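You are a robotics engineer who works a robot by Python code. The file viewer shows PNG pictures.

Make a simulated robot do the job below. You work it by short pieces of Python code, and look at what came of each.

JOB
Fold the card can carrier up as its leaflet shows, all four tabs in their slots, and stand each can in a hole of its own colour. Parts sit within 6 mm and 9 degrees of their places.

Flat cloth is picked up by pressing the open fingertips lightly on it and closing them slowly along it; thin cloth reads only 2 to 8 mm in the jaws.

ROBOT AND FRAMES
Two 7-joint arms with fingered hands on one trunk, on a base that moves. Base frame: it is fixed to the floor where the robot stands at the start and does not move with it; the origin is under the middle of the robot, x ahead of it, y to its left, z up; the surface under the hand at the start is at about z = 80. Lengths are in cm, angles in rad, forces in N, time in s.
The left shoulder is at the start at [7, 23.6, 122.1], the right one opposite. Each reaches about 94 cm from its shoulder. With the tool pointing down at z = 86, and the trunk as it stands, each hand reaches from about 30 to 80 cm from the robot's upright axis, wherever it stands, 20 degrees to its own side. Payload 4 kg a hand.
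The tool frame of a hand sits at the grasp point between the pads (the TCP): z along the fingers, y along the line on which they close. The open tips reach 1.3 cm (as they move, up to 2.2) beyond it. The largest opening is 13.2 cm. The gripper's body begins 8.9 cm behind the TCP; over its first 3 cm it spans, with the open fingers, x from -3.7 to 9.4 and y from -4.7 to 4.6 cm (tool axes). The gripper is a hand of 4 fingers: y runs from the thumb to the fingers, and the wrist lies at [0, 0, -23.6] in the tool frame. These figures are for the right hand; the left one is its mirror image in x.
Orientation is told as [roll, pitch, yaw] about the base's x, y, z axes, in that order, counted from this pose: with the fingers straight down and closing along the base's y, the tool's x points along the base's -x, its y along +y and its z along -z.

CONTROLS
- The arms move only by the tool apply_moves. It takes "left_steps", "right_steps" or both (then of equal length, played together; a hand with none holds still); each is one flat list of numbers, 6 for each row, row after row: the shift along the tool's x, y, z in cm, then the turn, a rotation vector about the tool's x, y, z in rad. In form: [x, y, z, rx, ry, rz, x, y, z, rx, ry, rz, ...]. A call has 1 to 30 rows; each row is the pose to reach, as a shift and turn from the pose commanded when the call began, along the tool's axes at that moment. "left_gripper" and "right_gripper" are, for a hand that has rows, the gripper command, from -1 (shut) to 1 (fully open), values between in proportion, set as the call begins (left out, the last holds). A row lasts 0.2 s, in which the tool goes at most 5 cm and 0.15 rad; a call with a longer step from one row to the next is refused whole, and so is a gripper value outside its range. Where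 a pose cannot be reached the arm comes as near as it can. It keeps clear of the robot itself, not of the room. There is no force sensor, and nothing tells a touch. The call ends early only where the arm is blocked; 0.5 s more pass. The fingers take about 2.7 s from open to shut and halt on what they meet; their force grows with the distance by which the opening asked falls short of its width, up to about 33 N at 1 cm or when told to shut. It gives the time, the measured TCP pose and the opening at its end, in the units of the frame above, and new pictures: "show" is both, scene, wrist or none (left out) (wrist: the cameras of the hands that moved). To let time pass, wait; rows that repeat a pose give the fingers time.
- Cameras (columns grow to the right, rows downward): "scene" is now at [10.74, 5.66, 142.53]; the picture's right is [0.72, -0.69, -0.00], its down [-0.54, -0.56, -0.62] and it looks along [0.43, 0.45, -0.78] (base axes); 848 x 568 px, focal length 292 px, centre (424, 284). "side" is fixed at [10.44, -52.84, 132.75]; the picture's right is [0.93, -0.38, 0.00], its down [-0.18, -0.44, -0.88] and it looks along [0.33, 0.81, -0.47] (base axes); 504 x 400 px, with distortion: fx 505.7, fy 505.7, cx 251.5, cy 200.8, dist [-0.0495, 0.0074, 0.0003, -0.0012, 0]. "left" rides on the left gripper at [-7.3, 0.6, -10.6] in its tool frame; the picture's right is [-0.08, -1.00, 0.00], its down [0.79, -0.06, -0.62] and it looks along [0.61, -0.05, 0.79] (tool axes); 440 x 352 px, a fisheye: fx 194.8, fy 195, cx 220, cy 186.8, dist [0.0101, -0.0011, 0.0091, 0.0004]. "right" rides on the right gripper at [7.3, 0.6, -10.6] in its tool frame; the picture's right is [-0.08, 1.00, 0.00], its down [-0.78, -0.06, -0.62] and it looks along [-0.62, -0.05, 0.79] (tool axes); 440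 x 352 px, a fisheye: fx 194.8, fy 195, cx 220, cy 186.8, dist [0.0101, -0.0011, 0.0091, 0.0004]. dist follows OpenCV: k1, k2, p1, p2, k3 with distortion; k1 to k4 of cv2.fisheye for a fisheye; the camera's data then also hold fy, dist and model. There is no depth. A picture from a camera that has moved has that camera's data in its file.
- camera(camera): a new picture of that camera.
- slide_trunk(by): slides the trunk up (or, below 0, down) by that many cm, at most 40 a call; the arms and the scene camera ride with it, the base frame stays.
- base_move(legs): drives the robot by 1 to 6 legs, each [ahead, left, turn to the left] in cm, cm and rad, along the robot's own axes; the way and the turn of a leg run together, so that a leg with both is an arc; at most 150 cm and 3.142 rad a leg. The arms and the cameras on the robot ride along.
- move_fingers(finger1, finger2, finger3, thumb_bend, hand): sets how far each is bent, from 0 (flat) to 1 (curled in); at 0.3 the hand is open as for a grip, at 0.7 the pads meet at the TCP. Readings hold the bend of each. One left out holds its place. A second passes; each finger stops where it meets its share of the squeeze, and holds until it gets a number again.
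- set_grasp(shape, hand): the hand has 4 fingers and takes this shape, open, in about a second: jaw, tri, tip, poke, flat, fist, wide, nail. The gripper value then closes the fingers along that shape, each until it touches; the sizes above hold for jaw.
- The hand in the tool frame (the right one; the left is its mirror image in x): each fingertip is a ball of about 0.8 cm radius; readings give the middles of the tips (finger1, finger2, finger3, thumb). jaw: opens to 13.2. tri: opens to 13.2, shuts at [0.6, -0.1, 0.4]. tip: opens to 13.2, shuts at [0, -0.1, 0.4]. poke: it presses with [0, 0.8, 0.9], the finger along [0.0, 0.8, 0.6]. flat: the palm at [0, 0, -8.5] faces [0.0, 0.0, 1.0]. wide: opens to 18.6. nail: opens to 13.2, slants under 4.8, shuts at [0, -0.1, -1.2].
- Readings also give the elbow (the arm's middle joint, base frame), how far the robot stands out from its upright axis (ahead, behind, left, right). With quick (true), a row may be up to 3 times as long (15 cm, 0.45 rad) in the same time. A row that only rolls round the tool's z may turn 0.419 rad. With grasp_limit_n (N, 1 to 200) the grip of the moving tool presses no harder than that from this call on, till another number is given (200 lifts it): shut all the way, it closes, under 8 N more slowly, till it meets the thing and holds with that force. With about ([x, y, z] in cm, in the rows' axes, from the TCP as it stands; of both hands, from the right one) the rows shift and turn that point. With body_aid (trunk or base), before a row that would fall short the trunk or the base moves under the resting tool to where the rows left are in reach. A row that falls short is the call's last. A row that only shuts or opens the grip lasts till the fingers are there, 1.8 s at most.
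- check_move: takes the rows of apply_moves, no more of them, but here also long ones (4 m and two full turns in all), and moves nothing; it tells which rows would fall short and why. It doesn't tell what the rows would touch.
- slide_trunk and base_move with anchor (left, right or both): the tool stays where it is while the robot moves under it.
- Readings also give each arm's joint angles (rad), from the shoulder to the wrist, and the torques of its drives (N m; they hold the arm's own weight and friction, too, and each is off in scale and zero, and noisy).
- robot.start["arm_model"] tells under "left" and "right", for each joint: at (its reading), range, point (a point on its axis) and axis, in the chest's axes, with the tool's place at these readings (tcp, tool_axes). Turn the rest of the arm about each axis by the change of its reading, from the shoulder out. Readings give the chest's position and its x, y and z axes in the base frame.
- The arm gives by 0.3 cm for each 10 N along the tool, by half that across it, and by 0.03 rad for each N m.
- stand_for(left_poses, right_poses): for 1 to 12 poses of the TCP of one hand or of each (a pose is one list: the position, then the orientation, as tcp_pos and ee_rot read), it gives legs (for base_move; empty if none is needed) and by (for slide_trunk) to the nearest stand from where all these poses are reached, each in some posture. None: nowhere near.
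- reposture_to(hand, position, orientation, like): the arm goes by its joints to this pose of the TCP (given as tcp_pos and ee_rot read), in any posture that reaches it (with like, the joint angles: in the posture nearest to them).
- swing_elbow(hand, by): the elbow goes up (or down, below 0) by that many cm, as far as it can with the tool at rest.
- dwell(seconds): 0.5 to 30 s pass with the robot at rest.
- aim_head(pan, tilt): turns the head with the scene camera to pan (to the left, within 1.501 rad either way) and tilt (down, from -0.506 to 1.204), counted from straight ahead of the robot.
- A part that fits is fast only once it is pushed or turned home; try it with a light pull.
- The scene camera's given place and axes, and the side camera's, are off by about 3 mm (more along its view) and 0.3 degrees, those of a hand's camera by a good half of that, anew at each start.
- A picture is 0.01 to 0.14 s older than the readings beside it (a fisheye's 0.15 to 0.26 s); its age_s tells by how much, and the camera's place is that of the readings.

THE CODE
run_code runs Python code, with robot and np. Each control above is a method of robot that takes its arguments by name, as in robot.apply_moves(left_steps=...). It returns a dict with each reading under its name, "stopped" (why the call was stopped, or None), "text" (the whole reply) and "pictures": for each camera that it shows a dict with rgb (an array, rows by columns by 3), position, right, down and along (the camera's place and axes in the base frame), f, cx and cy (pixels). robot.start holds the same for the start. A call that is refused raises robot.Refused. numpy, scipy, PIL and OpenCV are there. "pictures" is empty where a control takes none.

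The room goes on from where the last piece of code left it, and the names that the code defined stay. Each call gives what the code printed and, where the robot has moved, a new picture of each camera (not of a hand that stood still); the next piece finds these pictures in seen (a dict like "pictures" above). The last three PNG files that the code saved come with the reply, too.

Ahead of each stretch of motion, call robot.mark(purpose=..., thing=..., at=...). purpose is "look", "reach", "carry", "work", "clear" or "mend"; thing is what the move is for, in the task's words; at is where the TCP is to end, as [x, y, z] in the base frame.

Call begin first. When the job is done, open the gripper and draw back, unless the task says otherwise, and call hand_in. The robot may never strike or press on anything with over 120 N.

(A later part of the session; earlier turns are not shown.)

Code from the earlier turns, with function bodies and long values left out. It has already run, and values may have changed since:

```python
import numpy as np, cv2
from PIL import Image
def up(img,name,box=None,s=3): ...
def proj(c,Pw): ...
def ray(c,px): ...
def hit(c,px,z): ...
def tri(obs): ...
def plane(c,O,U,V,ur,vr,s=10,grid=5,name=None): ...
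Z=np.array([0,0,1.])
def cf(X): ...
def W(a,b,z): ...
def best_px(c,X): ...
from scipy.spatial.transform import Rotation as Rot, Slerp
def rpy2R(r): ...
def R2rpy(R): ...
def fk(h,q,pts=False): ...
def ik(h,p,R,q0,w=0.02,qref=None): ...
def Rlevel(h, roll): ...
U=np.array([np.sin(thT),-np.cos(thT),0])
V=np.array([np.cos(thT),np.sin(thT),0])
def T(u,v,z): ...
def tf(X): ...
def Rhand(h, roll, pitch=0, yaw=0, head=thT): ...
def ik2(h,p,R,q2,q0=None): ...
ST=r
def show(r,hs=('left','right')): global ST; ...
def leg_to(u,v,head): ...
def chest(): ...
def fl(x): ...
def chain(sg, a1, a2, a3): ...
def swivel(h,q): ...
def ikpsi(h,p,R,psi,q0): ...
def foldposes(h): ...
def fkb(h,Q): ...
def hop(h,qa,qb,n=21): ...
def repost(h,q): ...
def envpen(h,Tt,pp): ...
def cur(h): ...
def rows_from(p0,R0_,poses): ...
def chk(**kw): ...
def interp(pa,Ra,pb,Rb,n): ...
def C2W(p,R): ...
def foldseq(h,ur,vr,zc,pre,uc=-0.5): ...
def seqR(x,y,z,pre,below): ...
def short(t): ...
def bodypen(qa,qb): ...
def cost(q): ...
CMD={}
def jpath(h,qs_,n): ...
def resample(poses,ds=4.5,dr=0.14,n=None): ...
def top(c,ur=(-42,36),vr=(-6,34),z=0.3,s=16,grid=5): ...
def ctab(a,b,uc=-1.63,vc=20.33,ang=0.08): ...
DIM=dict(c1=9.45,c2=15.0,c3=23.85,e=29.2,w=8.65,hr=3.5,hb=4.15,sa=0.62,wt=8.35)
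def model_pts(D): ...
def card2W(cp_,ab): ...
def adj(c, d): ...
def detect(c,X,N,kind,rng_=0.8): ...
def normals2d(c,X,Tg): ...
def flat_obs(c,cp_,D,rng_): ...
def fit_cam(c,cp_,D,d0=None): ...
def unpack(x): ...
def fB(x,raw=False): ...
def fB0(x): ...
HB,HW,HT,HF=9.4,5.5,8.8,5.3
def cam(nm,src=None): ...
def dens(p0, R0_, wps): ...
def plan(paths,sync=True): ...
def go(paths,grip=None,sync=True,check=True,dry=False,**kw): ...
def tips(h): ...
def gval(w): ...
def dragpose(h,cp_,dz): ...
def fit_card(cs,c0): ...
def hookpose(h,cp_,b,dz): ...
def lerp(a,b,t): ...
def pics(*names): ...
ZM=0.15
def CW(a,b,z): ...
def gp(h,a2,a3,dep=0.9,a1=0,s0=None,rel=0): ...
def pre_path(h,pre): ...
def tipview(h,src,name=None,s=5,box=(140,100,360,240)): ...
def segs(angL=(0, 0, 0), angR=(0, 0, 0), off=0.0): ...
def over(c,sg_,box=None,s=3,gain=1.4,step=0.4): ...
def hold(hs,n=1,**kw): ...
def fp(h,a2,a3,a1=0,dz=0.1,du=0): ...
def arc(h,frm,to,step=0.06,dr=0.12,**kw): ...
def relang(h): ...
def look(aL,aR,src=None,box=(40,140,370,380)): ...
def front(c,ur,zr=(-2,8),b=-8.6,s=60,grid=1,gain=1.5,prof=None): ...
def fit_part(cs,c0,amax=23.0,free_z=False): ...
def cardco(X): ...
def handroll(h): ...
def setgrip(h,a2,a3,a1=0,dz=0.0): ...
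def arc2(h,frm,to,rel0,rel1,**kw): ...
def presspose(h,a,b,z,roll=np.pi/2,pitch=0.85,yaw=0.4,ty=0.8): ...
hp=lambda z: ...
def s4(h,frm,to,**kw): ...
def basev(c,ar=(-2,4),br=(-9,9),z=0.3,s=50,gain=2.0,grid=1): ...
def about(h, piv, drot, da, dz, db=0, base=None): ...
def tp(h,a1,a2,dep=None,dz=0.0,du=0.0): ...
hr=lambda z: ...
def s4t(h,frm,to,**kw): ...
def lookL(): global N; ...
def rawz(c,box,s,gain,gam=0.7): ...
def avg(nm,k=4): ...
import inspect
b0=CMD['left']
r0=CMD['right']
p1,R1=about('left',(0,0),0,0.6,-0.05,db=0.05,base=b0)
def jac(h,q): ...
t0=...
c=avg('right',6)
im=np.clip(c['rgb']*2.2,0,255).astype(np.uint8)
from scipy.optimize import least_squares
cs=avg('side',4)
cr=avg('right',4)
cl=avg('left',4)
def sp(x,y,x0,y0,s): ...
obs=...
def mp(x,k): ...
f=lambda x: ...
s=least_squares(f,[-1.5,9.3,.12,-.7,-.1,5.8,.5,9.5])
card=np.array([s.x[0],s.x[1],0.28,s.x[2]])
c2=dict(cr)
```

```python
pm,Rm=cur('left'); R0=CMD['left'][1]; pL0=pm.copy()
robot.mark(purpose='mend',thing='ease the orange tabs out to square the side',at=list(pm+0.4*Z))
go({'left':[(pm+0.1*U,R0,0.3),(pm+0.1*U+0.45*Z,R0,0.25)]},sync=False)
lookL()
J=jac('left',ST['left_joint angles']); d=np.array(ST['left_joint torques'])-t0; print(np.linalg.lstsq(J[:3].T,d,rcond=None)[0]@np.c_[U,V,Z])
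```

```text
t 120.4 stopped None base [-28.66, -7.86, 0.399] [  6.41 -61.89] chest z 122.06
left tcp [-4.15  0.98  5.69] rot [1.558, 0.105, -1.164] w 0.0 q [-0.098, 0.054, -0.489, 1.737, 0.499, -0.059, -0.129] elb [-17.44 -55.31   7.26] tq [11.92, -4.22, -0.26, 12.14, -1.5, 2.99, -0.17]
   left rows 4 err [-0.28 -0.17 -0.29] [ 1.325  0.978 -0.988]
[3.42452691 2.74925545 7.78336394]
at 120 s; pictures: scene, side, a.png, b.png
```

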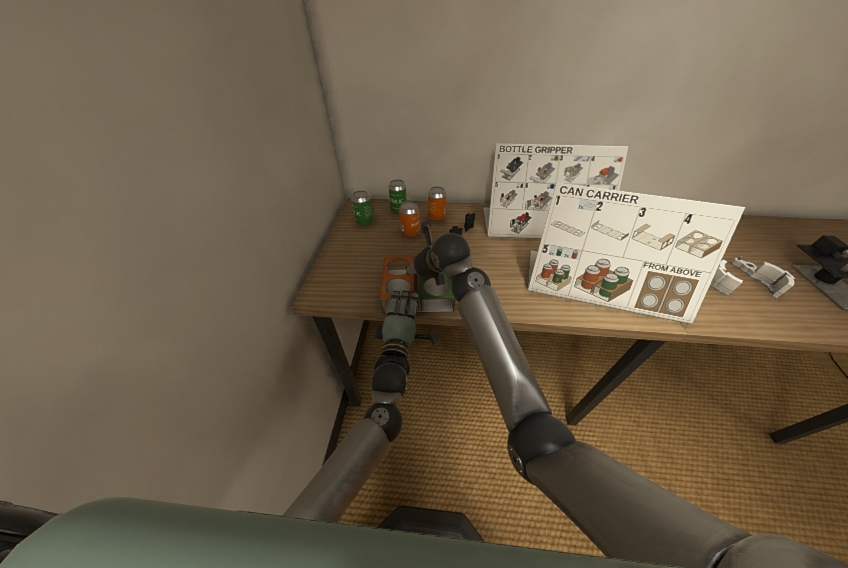

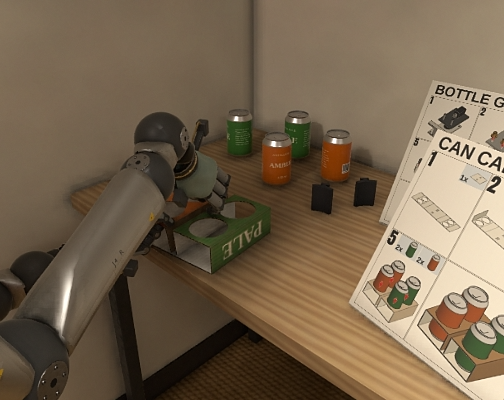

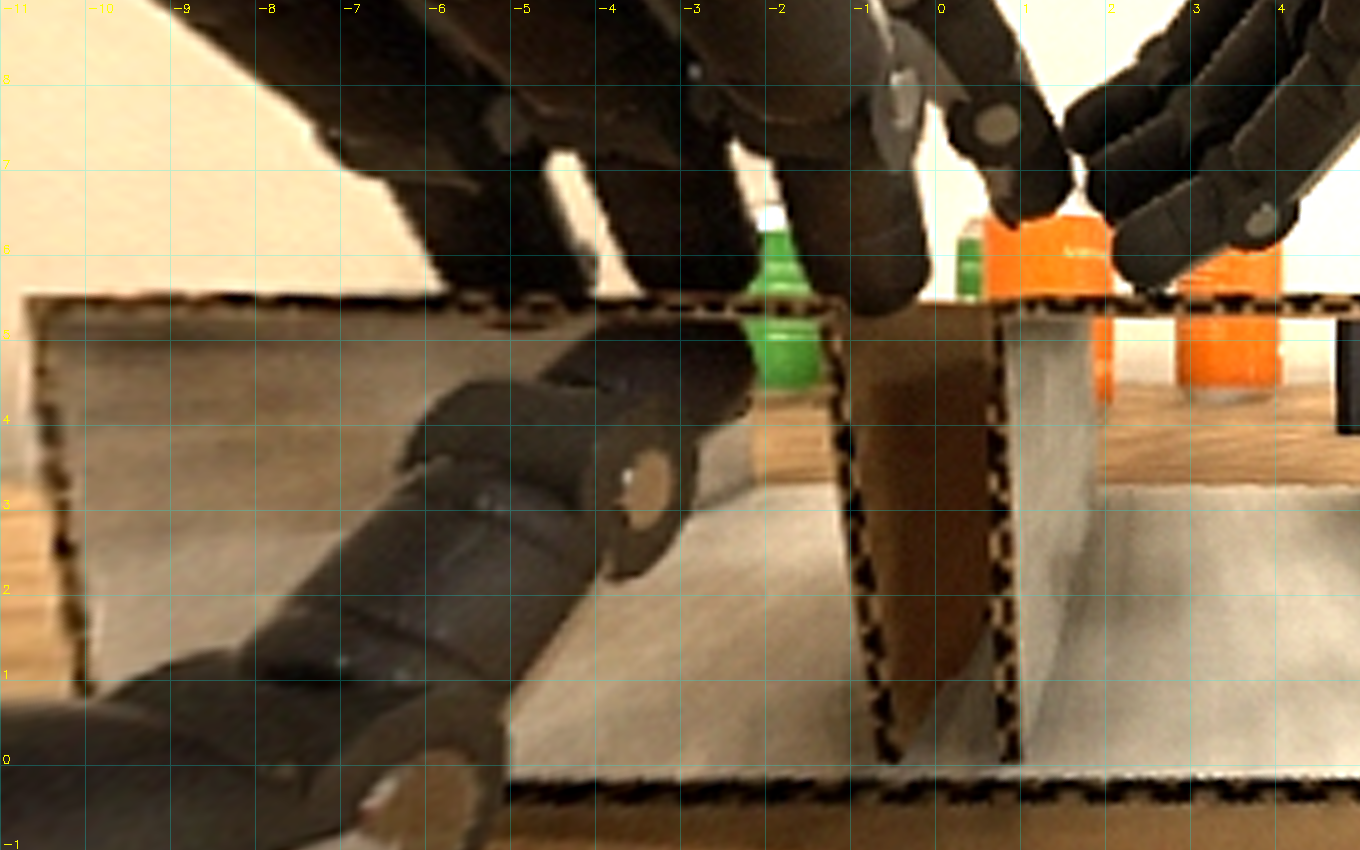

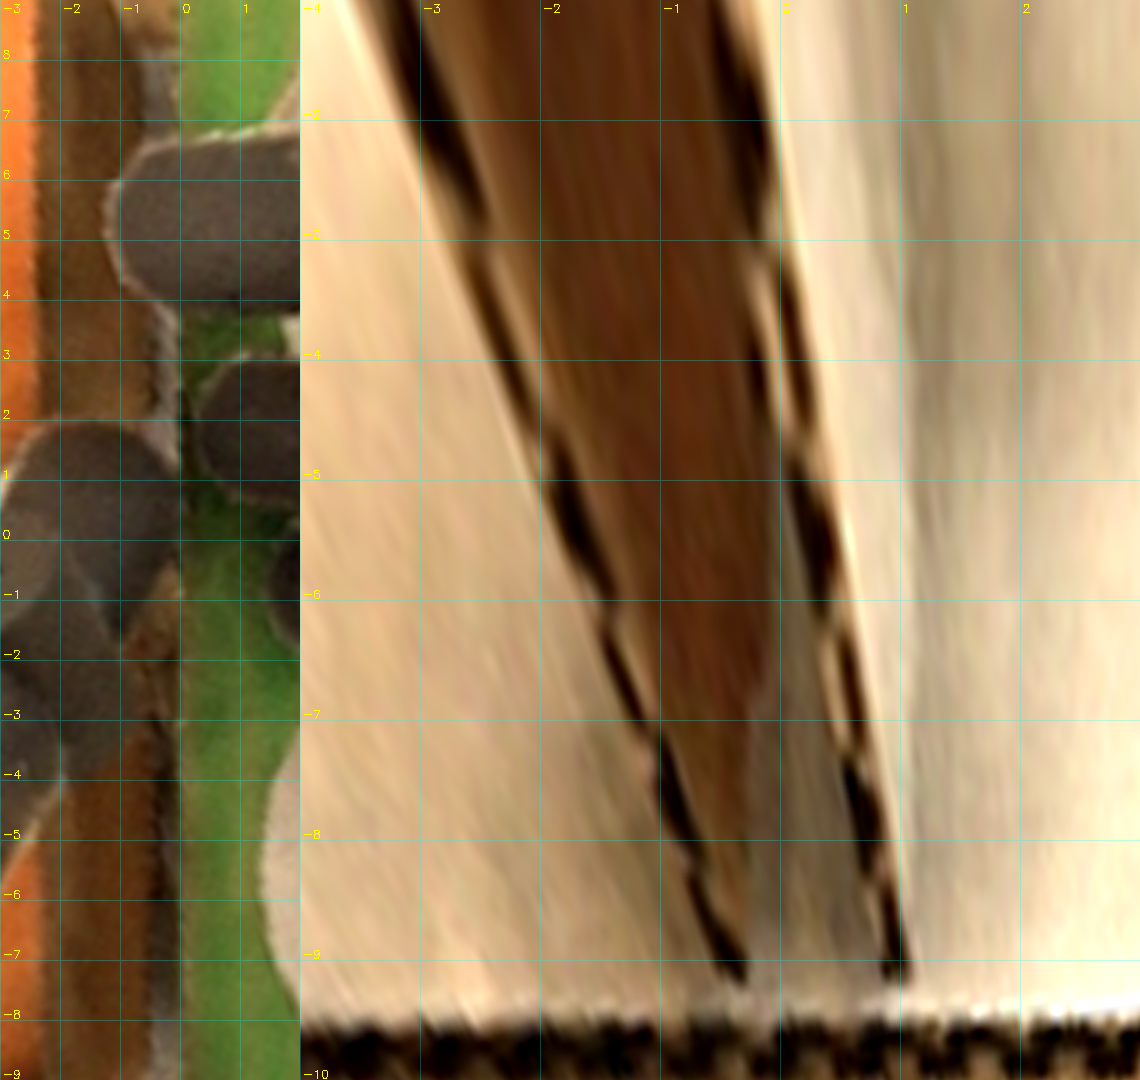

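```python
R0=np.diag([-1.,1,-1])
print(np.round(Rot.from_matrix(cur('left')[1]@CMD['left'][1].T).as_rotvec(),3))
clb=cl; cl=avg('left',12); cr=avg('right',8)
print(cardco(np.asarray(cl['position'])),cardco(np.asarray(clb['position'])))
Image.fromarray(front(cl,(-12,-7),(-1,7),s=130,gain=2.3,grid=100)).save('a.png')
Image.fromarray(front(cl,(-3,9),(-1,7),s=115,gain=2.8,grid=100)).save('b.png')
im=np.clip(cl['rgb']*2.8,0,255).astype(np.uint8)
Image.fromarray(cv2.resize(im[0:260,190:350],None,fx=5,fy=5,interpolation=cv2.INTER_CUBIC)).save('c.png')
```

```text
[-0.006  0.01   0.007]
[  2.55666488 -19.53809235   5.35      ] [  2.7547261  -19.38952669   5.14      ]
at 120 s; pictures: a.png, b.png, c.png
```

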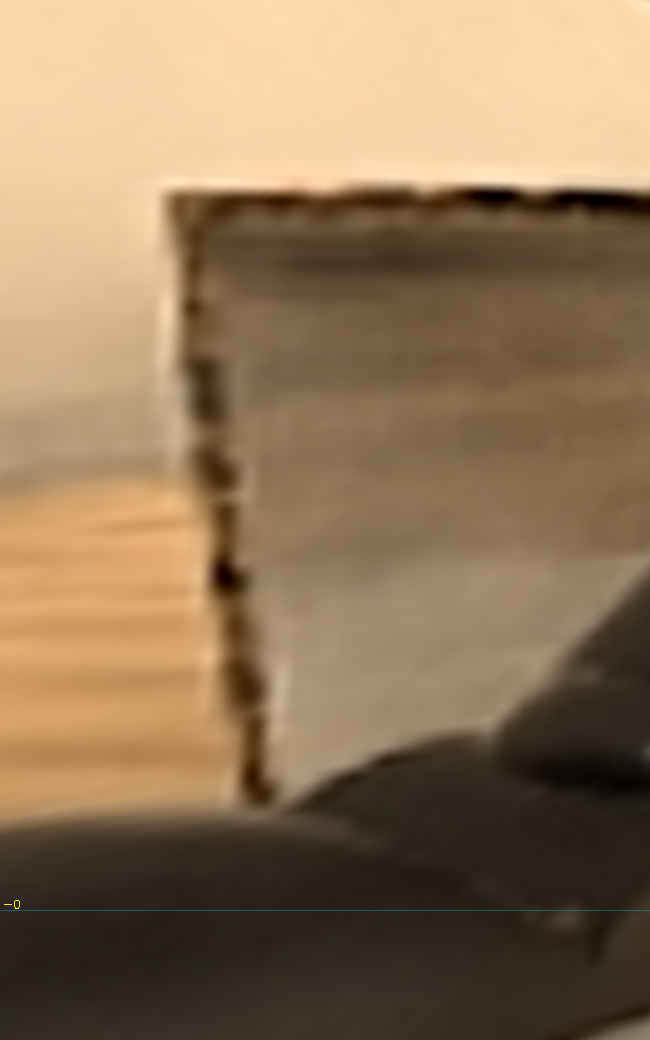

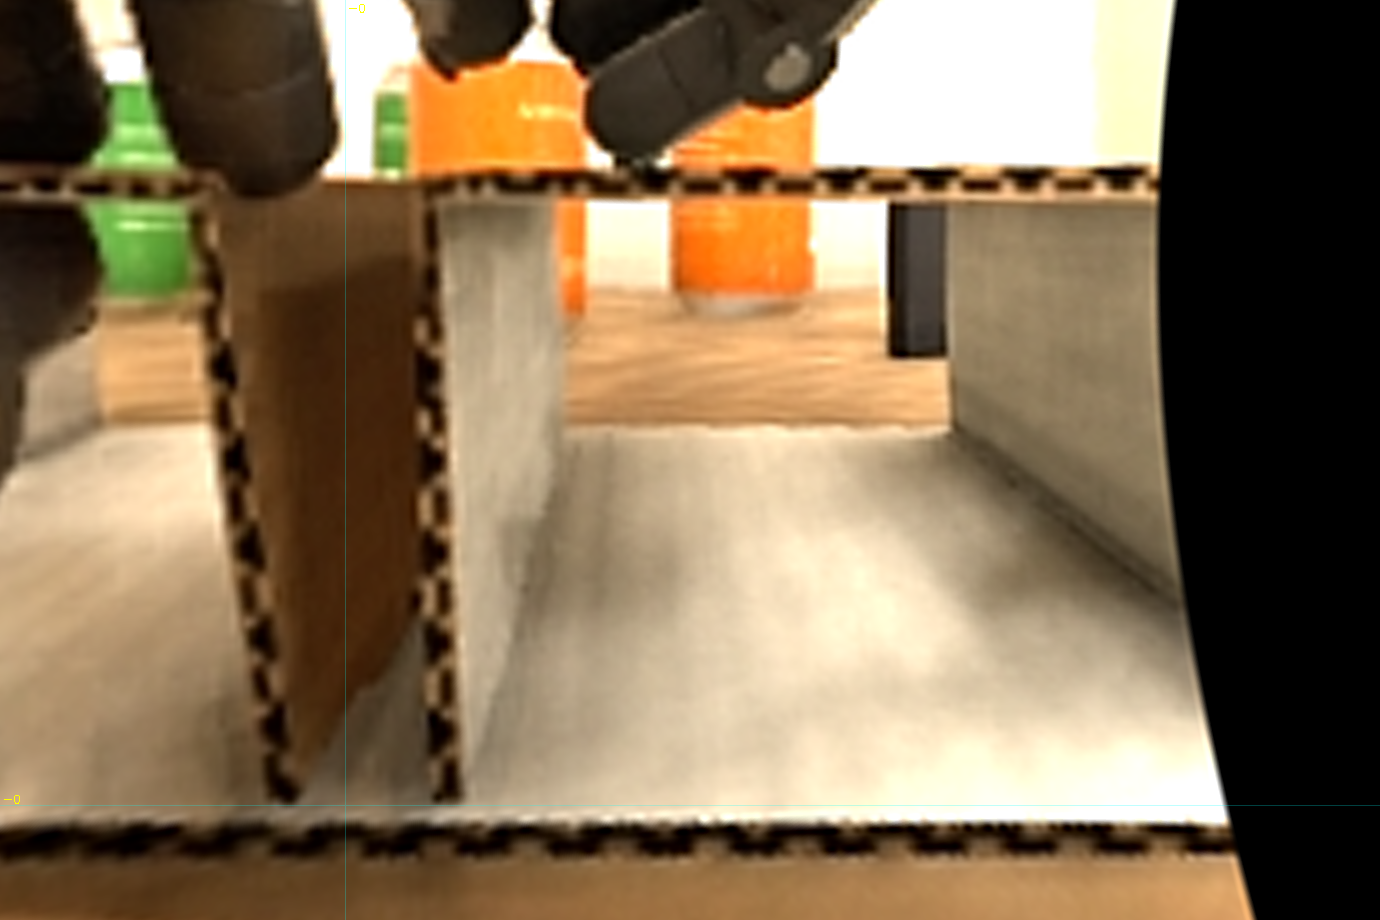

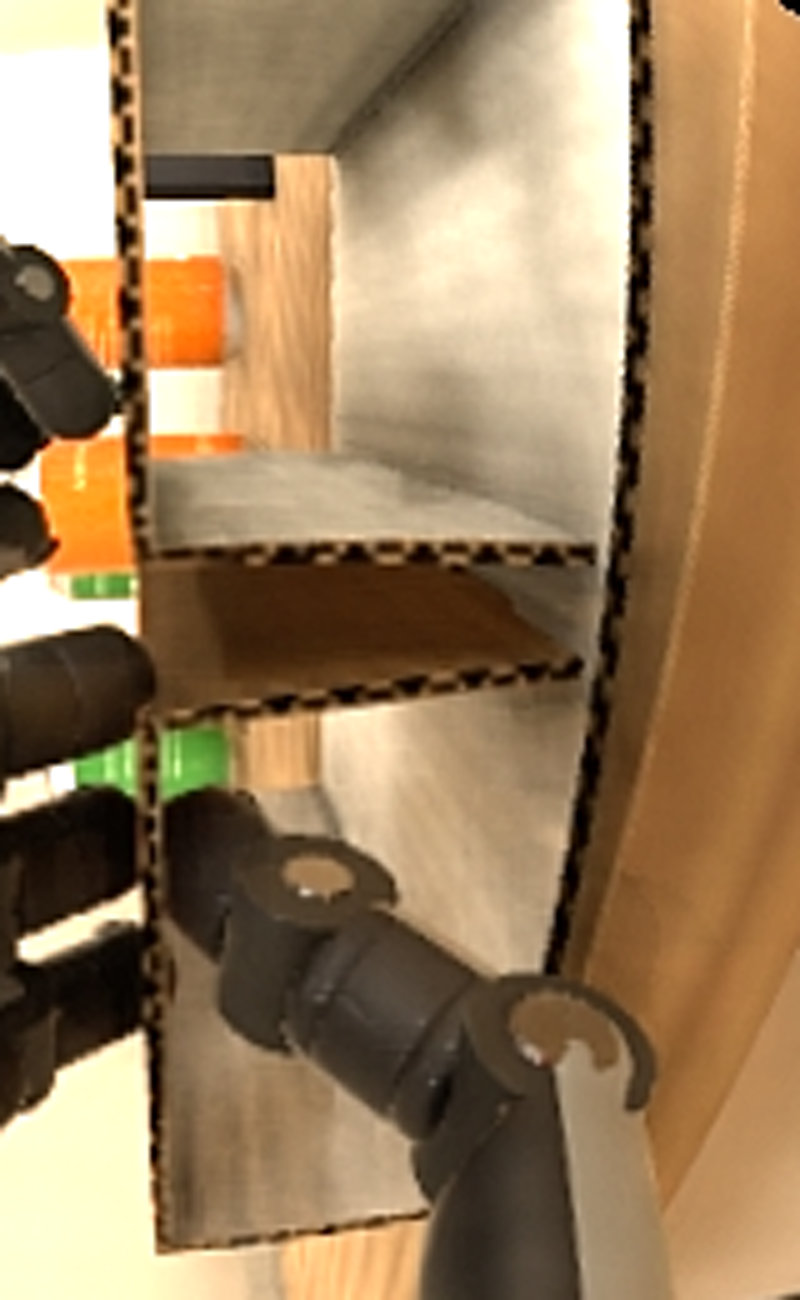

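```python
tR0=np.array([12.47,-6.73,-1.03,4.33,-0.05,-0.15,0.05]); tL0=np.array([6.23,-2.43,0.11,7.86,-0.66,0.82,-0.15])
def forces():
    for h,tz in (('left',tL0),('right',tR0)):
        Jx=jac(h,ST[h+'_joint angles']); dd=np.array(ST[h+'_joint torques'])-tz
        print(h,'F',np.round(np.linalg.lstsq(Jx[:3].T,dd,rcond=None)[0]@np.c_[U,V,Z],1),'tips',np.round(cardco(tips(h)),2).tolist())
bl=CMD['left']; br=CMD['right']
robot.mark(purpose='mend',thing='ease the orange tabs out to square the side',at=list(bl[0]+0.5*Z))
go({'left':[(bl[0]-0.1*U+0.5*Z,bl[1],0.17)],'right':[(br[0]-0.65*Z,br[1],0.3)]},sync=False)
lookL(); forces()
```

```text
t 121.5 stopped None base [-28.66, -7.85, 0.399] [  6.4  -61.88] chest z 122.21
left tcp [-4.03  0.76  6.32] rot [1.564, 0.1, -1.167] w 0.0 q [-0.098, 0.054, -0.489, 1.751, 0.496, -0.066, -0.131] elb [-17.44 -55.31   7.26] tq [9.67, -2.55, 1.37, 11.2, -0.77, 2.41, -0.3]
right tcp [-0.49  9.54  8.49] rot [0.028, 0.737, -2.226] w 0.42 q [0.546, -0.194, -0.38, 1.408, -0.201, -1.236, 1.719] elb [ 22.28 -34.74  14.69] tq [-0.08, -6.72, -3.92, -3.37, -1.66, -2.68, 0.37]
   left rows 3 err [-0.06 -0.39 -0.16] [-0.005 -0.007  0.004]
   right rows 3 err [0.51 0.32 1.35] [ 0.016 -0.011 -0.005]
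left F [-1.2  1.1  5.9] tips [[-0.81, -8.11, 7.08], [-3.22, -7.92, 7.08], [-5.46, -7.68, 6.62], [-3.33, -8.04, 5.48]]
right F [ -6.7  -4.4 -15.5] tips [[1.27, 2.16, 9.73], [1.86, 0.61, 8.12], [2.57, -1.13, 6.66], [0.09, -0.28, 8.22]]
at 122 s; pictures: scene, left, side, a.png, b.png
```

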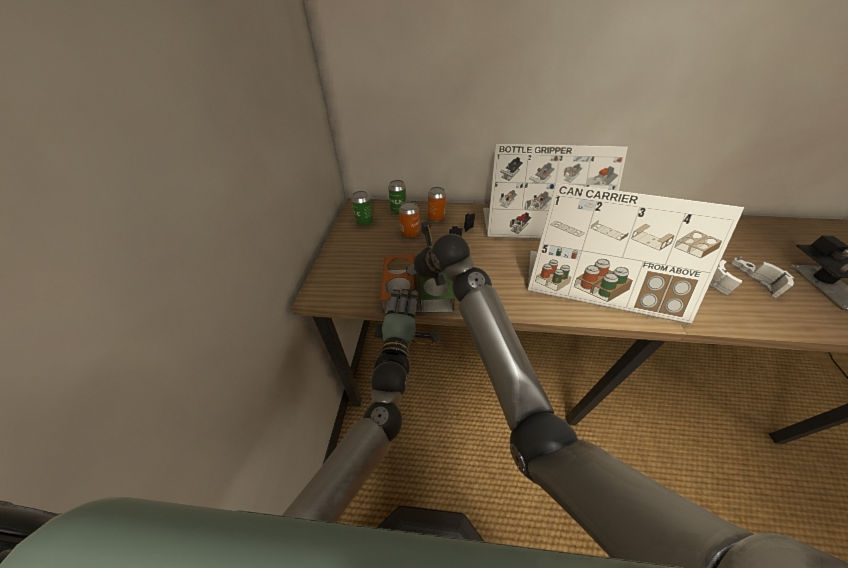

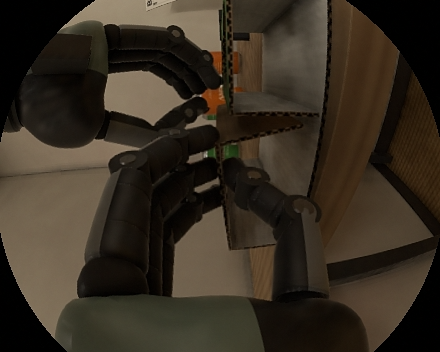

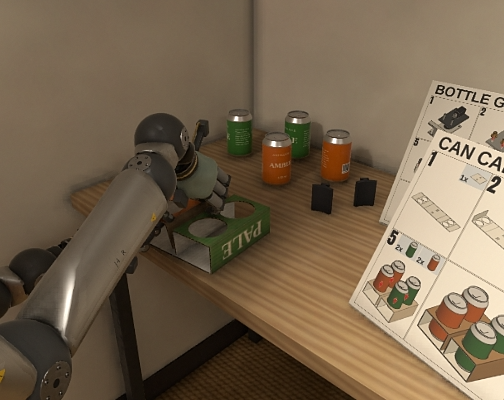

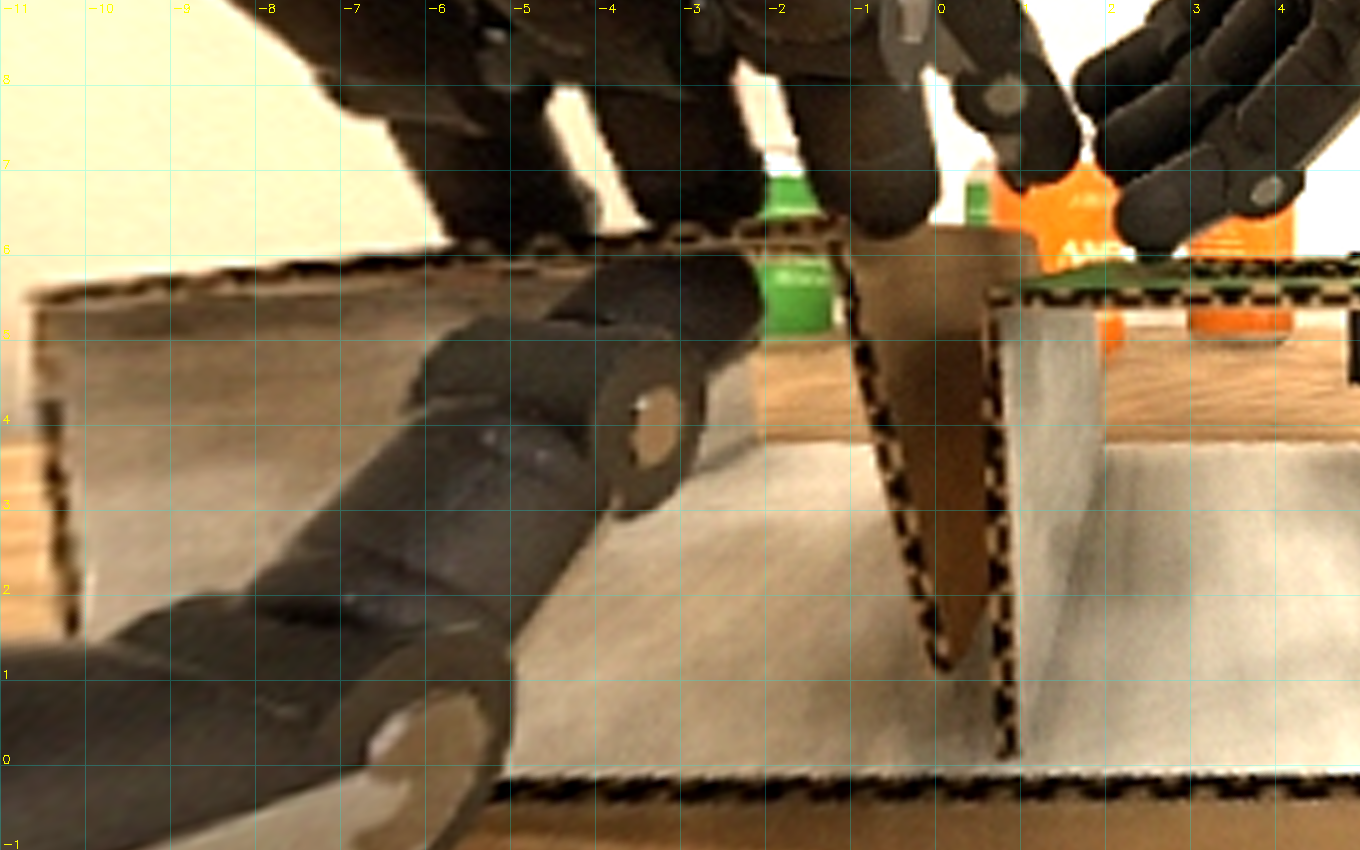

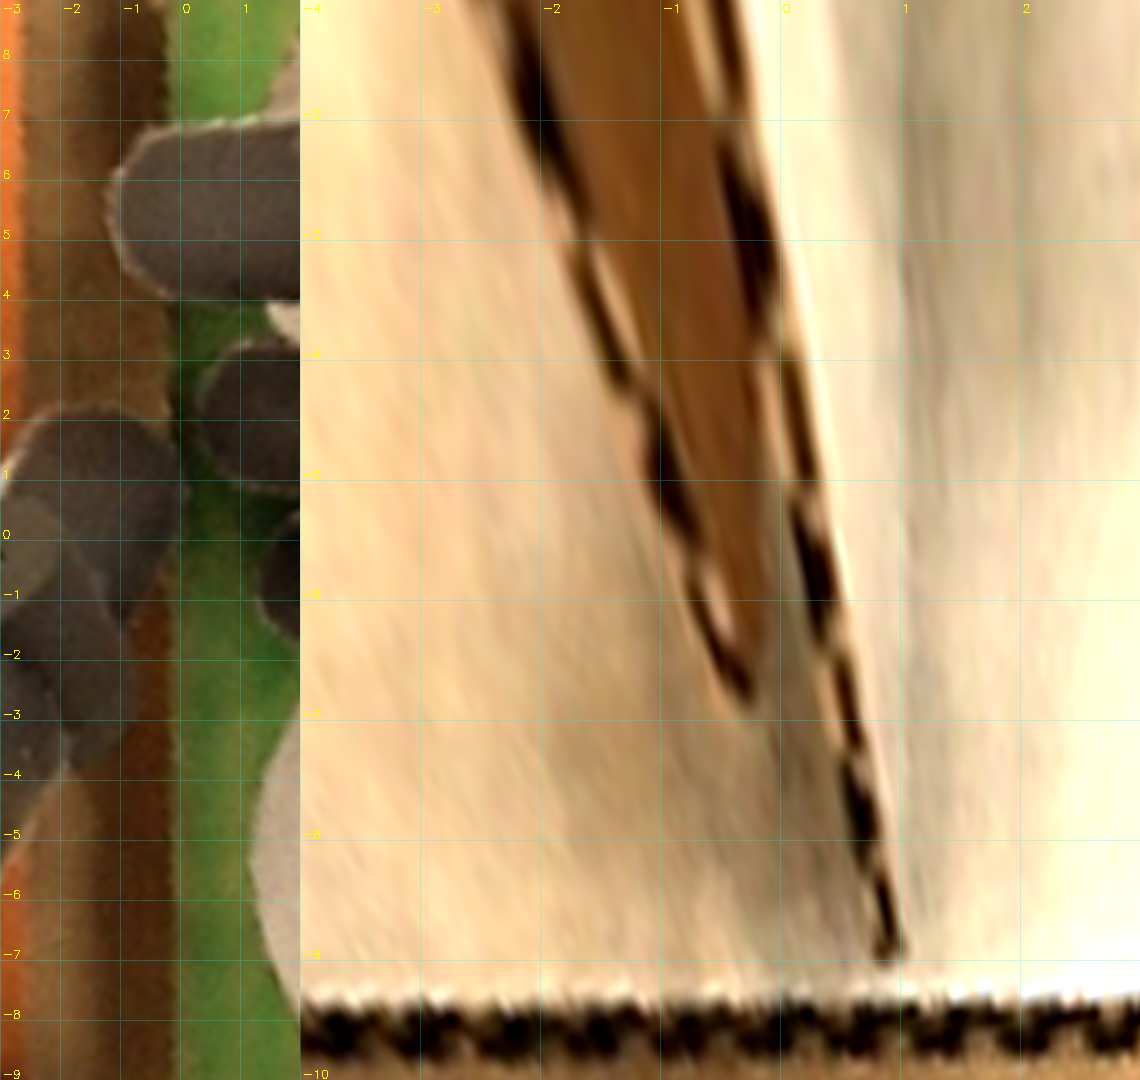

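```python
bl=CMD['left']; br=CMD['right']; print(tf(bl[0]),tf(br[0]))
zc=tf(bl[0])[2]
pa,Ra=about('left',(0,0),0,-1.15,-0.25,base=bl); pb,Rb=about('left',(0,0),0,-1.15,5.6-zc,base=bl)
robot.mark(purpose='mend',thing='set the orange tabs down beside their slots',at=list(pb))
go({'left':[(pa,Ra,0.4),(pb,Rb,0.25)],'right':[(br[0]+1.05*Z,br[1],0.35)]},sync=False)
lookL(); forces()
```

```text
[-3.97  1.15  6.48] [-1.    9.22  7.14]
t 123.2 stopped None base [-28.67, -7.84, 0.4] [  6.39 -61.89] chest z 122.12
left tcp [-5.18  1.01  5.82] rot [1.57, 0.103, -1.169] w 0.0 q [-0.103, 0.077, -0.473, 1.744, 0.48, -0.047, -0.105] elb [-18.29 -55.5    7.22] tq [6.08, -1.4, 2.19, 7.01, 0.36, 0.37, -0.22]
right tcp [-1.02  9.42  8.54] rot [0.01, 0.733, -2.233] w 0.36 q [0.545, -0.206, -0.374, 1.408, -0.204, -1.246, 1.719] elb [ 21.81 -35.13  14.7 ] tq [11.27, -5.07, 0.4, 2.67, 0.08, -1.21, 0.09]
   left rows 6 err [-0.07 -0.01  0.22] [ 0.001 -0.004  0.001]
   right rows 6 err [-0.02  0.2   0.35] [ 0.006 -0.001 -0.   ]
left F [-2.1  3.  -1.5] tips [[-1.98, -7.86, 6.52], [-4.33, -7.54, 6.58], [-6.65, -7.17, 6.2], [-4.45, -7.65, 4.98]]
right F [ 2.2  0.1 -2.6] tips [[0.73, 2.11, 9.76], [1.32, 0.55, 8.16], [1.81, -1.11, 6.64], [-0.45, -0.33, 8.28]]
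at 123 s; pictures: scene, right, left, side, a.png, b.png
```

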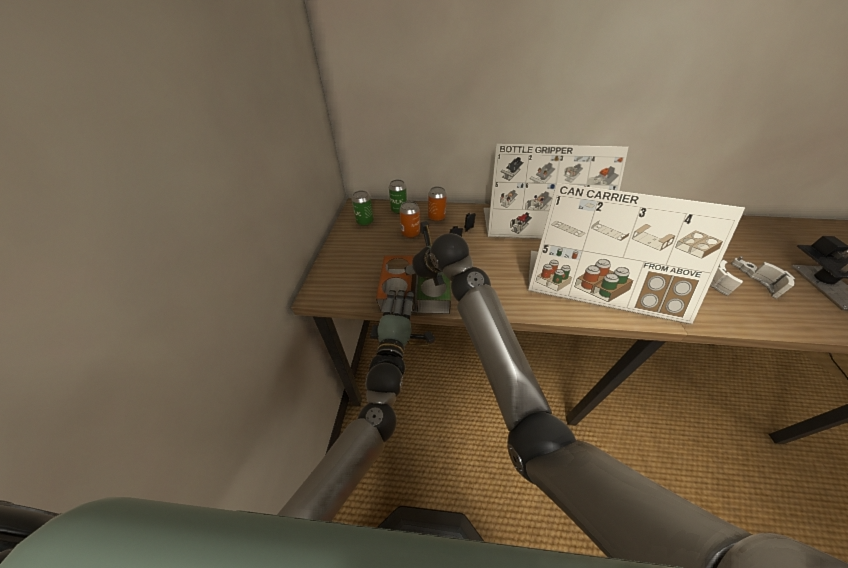

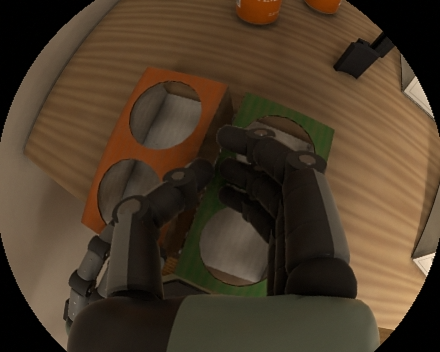

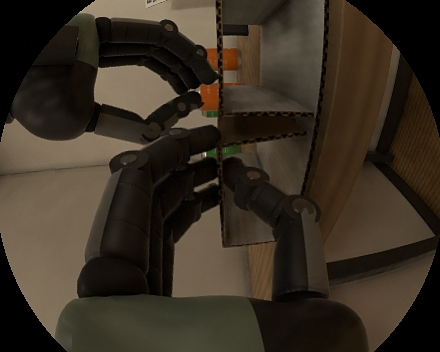

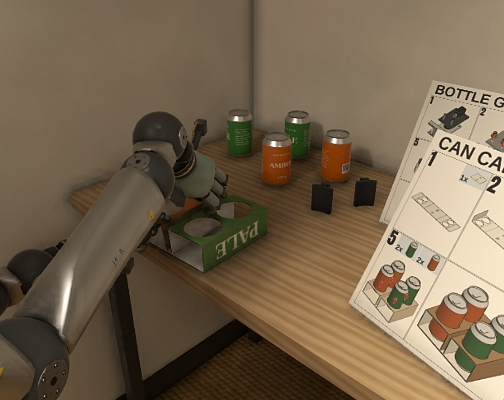

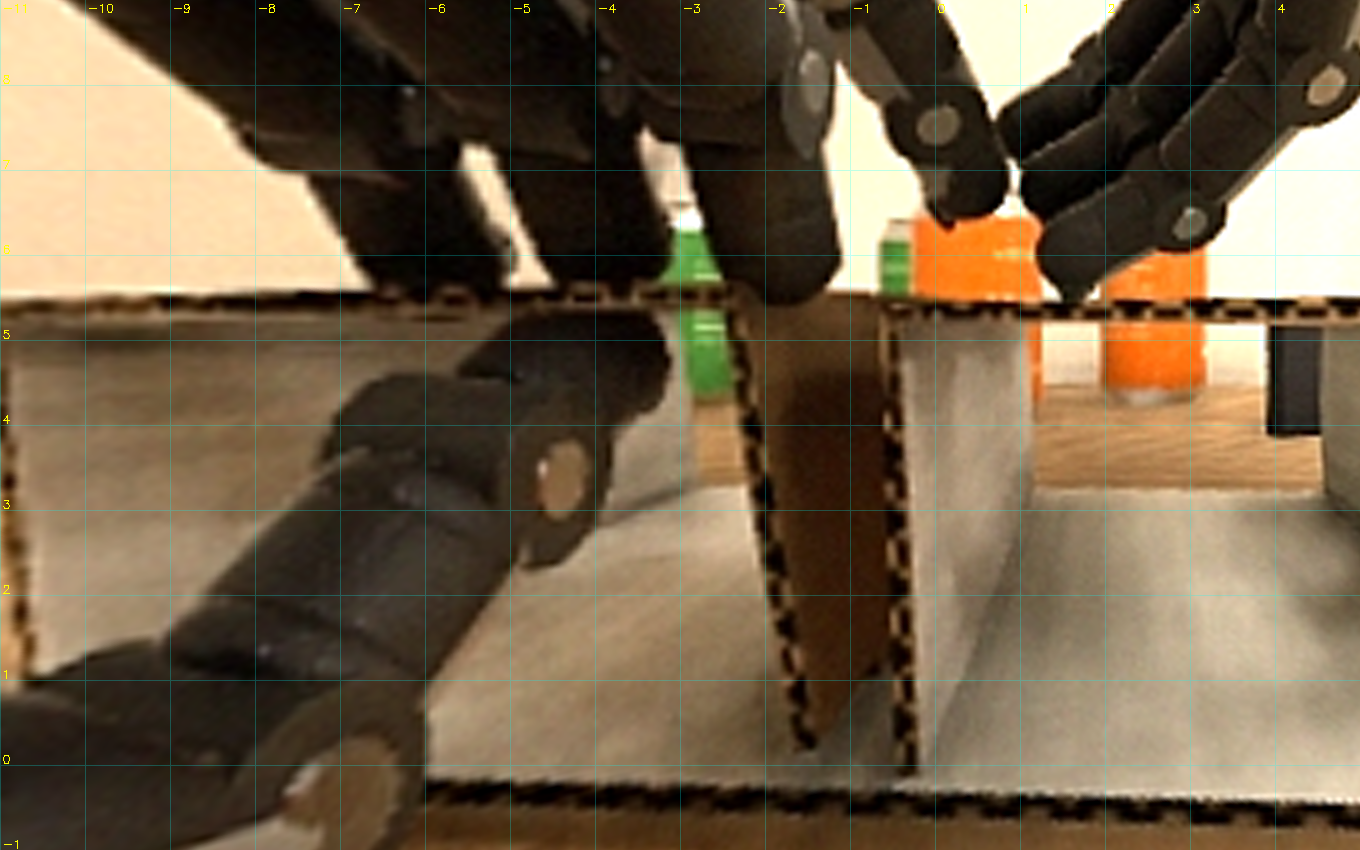

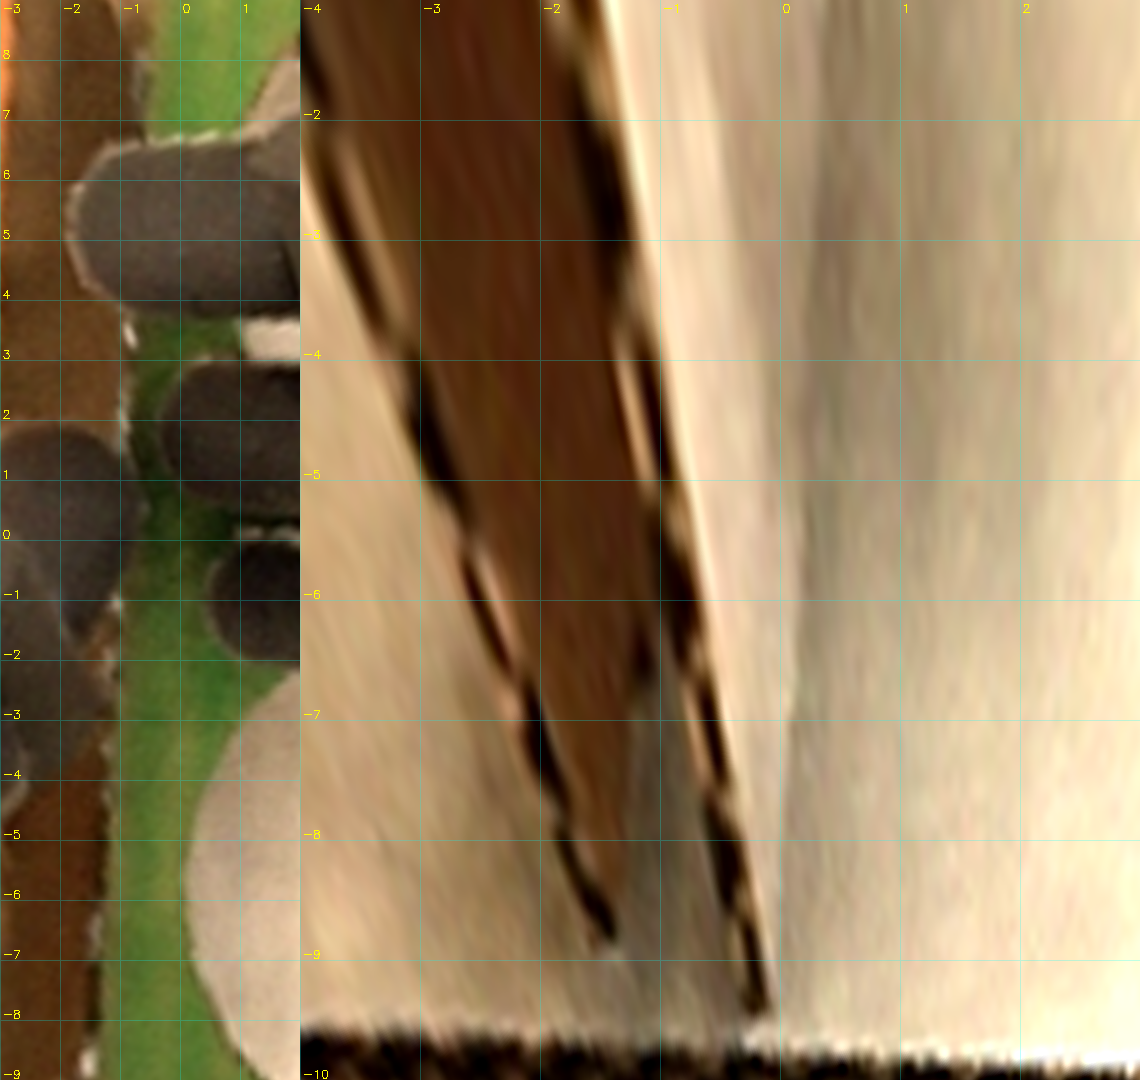

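```python
bl=CMD['left']; br=CMD['right']
pa,Ra=about('left',(0,0),0,0,0.25,base=bl); pb,Rb=about('left',(0,0),0,-0.7,0.22,base=bl)
robot.mark(purpose='mend',thing='set the orange tabs down beside their slots',at=list(pb))
go({'left':[(pa,Ra,0.3)],'right':[(br[0]-0.5*Z,br[1],0.25)]},sync=False)
go({'left':[(pb,Rb,0.25)]},sync=False)
lookL(); forces()
```

```text
t 124.2 stopped None base [-28.67, -7.85, 0.399] [  6.4  -61.89] chest z 122.12
left tcp [-5.19  0.93  5.78] rot [1.568, 0.104, -1.171] w 0.0 q [-0.103, 0.077, -0.473, 1.749, 0.48, -0.058, -0.106] elb [-18.29 -55.5    7.22] tq [8.05, -1.19, 2.08, 10.65, 0.39, 1.96, -0.25]
right tcp [-1.01  9.44  8.52] rot [0.01, 0.736, -2.232] w 0.45 q [0.545, -0.206, -0.375, 1.403, -0.201, -1.241, 1.717] elb [ 21.97 -35.1   14.88] tq [6.71, -2.86, 0.14, 0.02, -0.07, -1.98, 0.04]
   left rows 2 err [-0.08 -0.09 -0.07] [-0.001 -0.003 -0.001]
   right rows 2 err [-0.01  0.22  0.83] [0.009 0.001 0.001]
t 125.2 stopped None base [-28.67, -7.85, 0.399] [  6.4  -61.89] chest z 122.12
left tcp [-5.86  0.93  6.01] rot [1.568, 0.102, -1.172] w 0.0 q [-0.108, 0.091, -0.463, 1.758, 0.471, -0.061, -0.093] elb [-18.82 -55.85   7.09] tq [8.21, -0.67, 3.13, 10.49, 0.98, 2.02, -0.31]
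   left rows 3 err [-0.05 -0.01  0.19] [-0.001 -0.005 -0.002]
left F [-6.2  0.   4.9] tips [[-2.66, -7.87, 6.71], [-5.02, -7.55, 6.77], [-7.34, -7.17, 6.39], [-5.13, -7.65, 5.17]]
right F [ 4.6 -2.7 -8.4] tips [[0.61, 2.04, 9.72], [1.2, 0.47, 8.12], [1.86, -1.25, 6.72], [-0.57, -0.4, 8.24]]
at 125 s; pictures: scene, left, side, a.png, b.png
```

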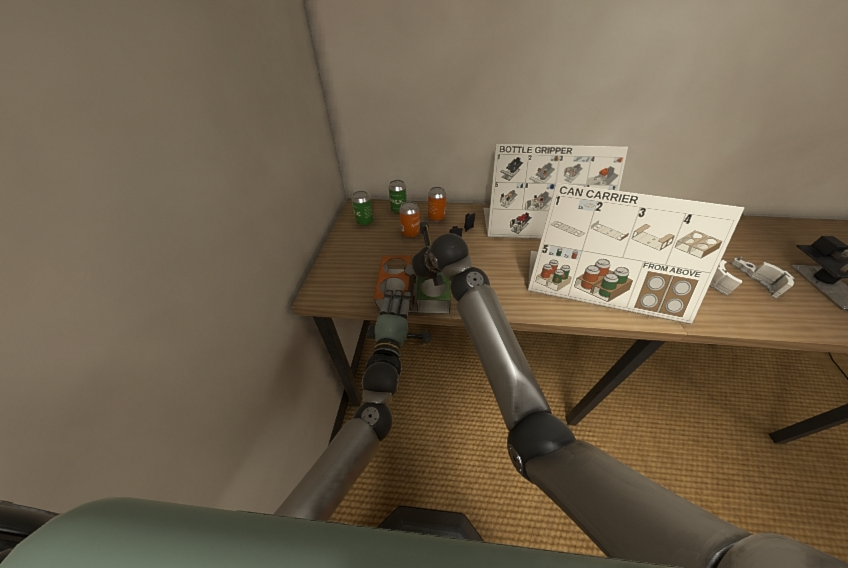

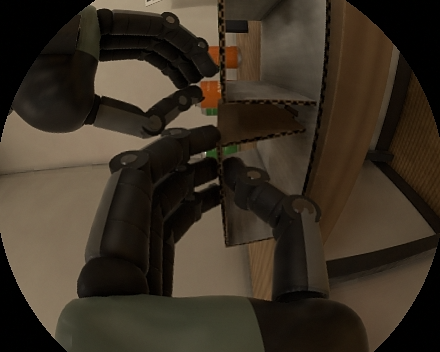

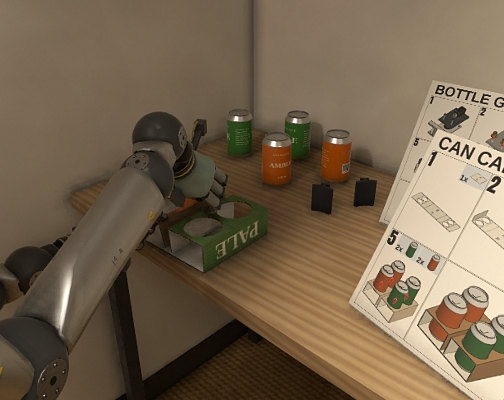

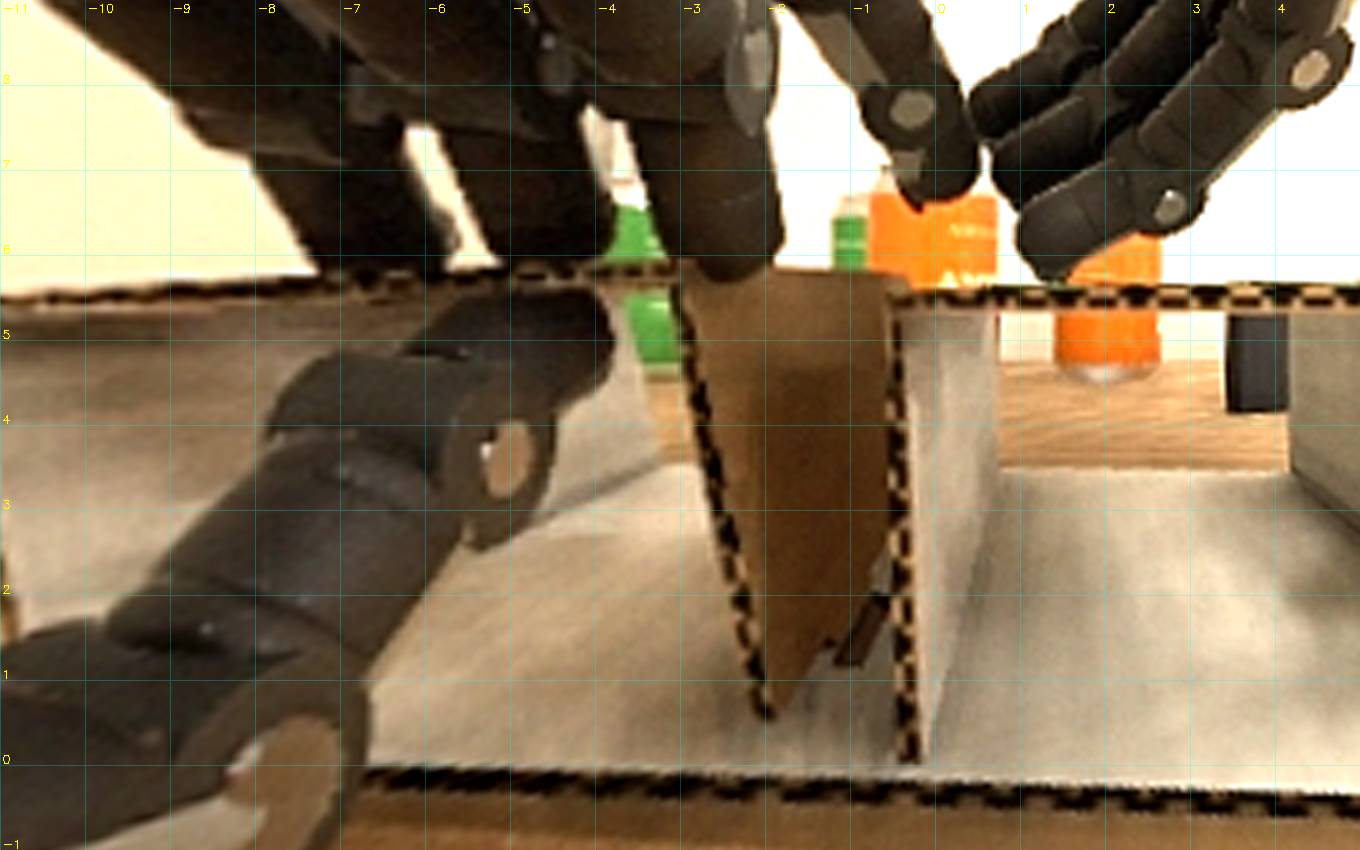

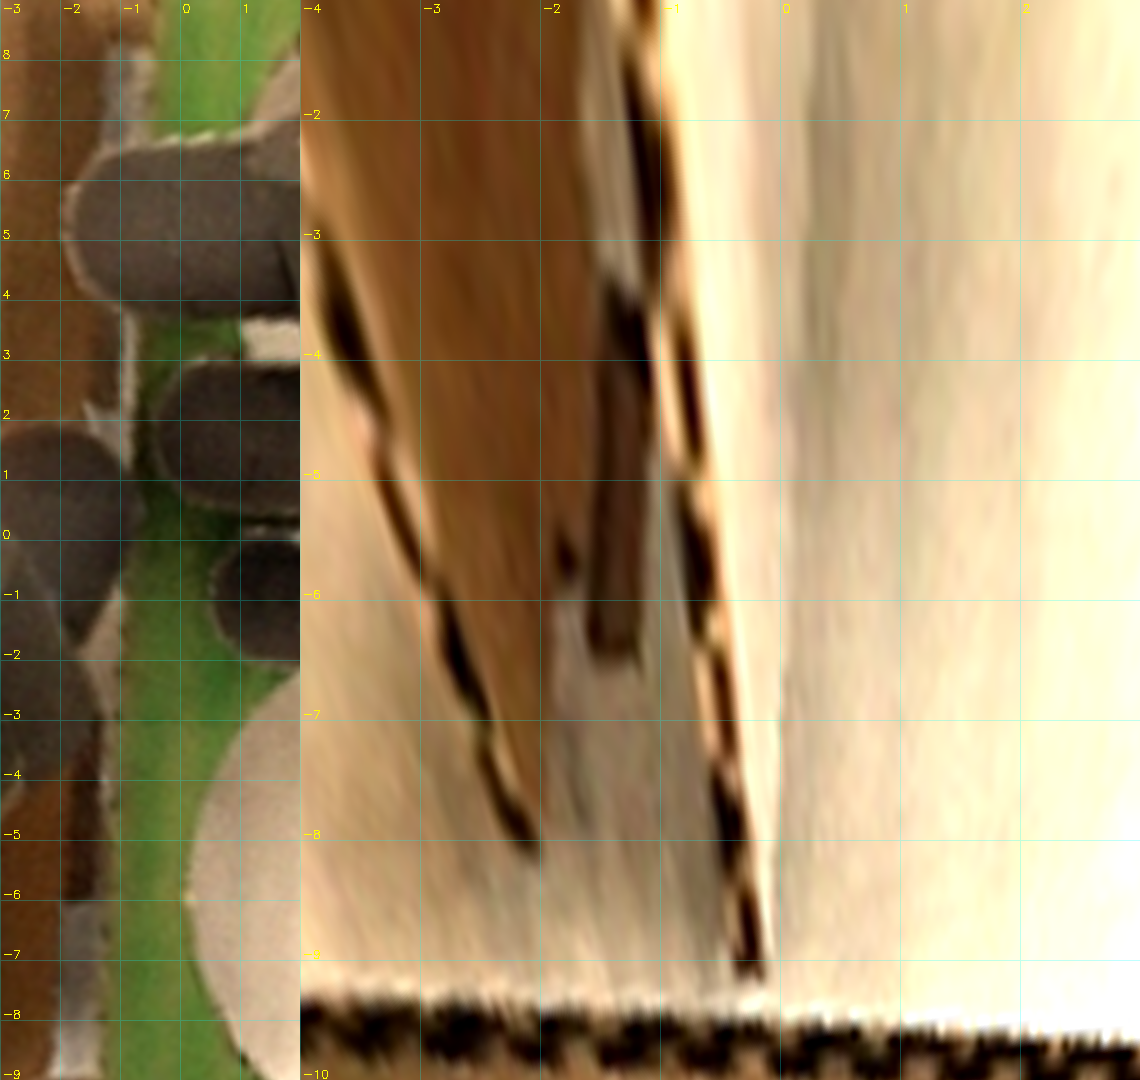

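```python
bl=CMD['left']
pa,Ra=about('left',(0,0),0,0,-0.42,base=bl); pb,Rb=about('left',(0,0),0,1.15,-0.36,base=bl)
robot.mark(purpose='work',thing='orange side of the carrier, square it over its tabs',at=list(pb))
go({'left':[(pa,Ra,0.15),(pb,Rb,0.25)]},sync=False)
lookL(); forces()
```

```text
t 127.2 stopped None base [-28.67, -7.84, 0.399] [  6.39 -61.89] chest z 122.21
left tcp [-5.16  1.08  5.84] rot [1.574, 0.101, -1.165] w 0.0 q [-0.099, 0.07, -0.473, 1.735, 0.482, -0.045, -0.106] elb [-18.3  -55.32   7.38] tq [5.15, -2.34, 0.01, 6.47, -0.71, 0.04, -0.28]
   left rows 8 err [-0.5   0.01  0.38] [ 0.005 -0.006  0.005]
left F [ 0.8  0.9 -2.6] tips [[-1.95, -7.78, 6.54], [-4.3, -7.48, 6.6], [-6.63, -7.11, 6.22], [-4.42, -7.57, 5.0]]
right F [ 5.8  0.  -9.3] tips [[0.4, 2.01, 9.88], [0.99, 0.45, 8.28], [1.73, -1.13, 6.79], [-0.79, -0.44, 8.4]]
at 127 s; pictures: scene, left, side, a.png, b.png
```

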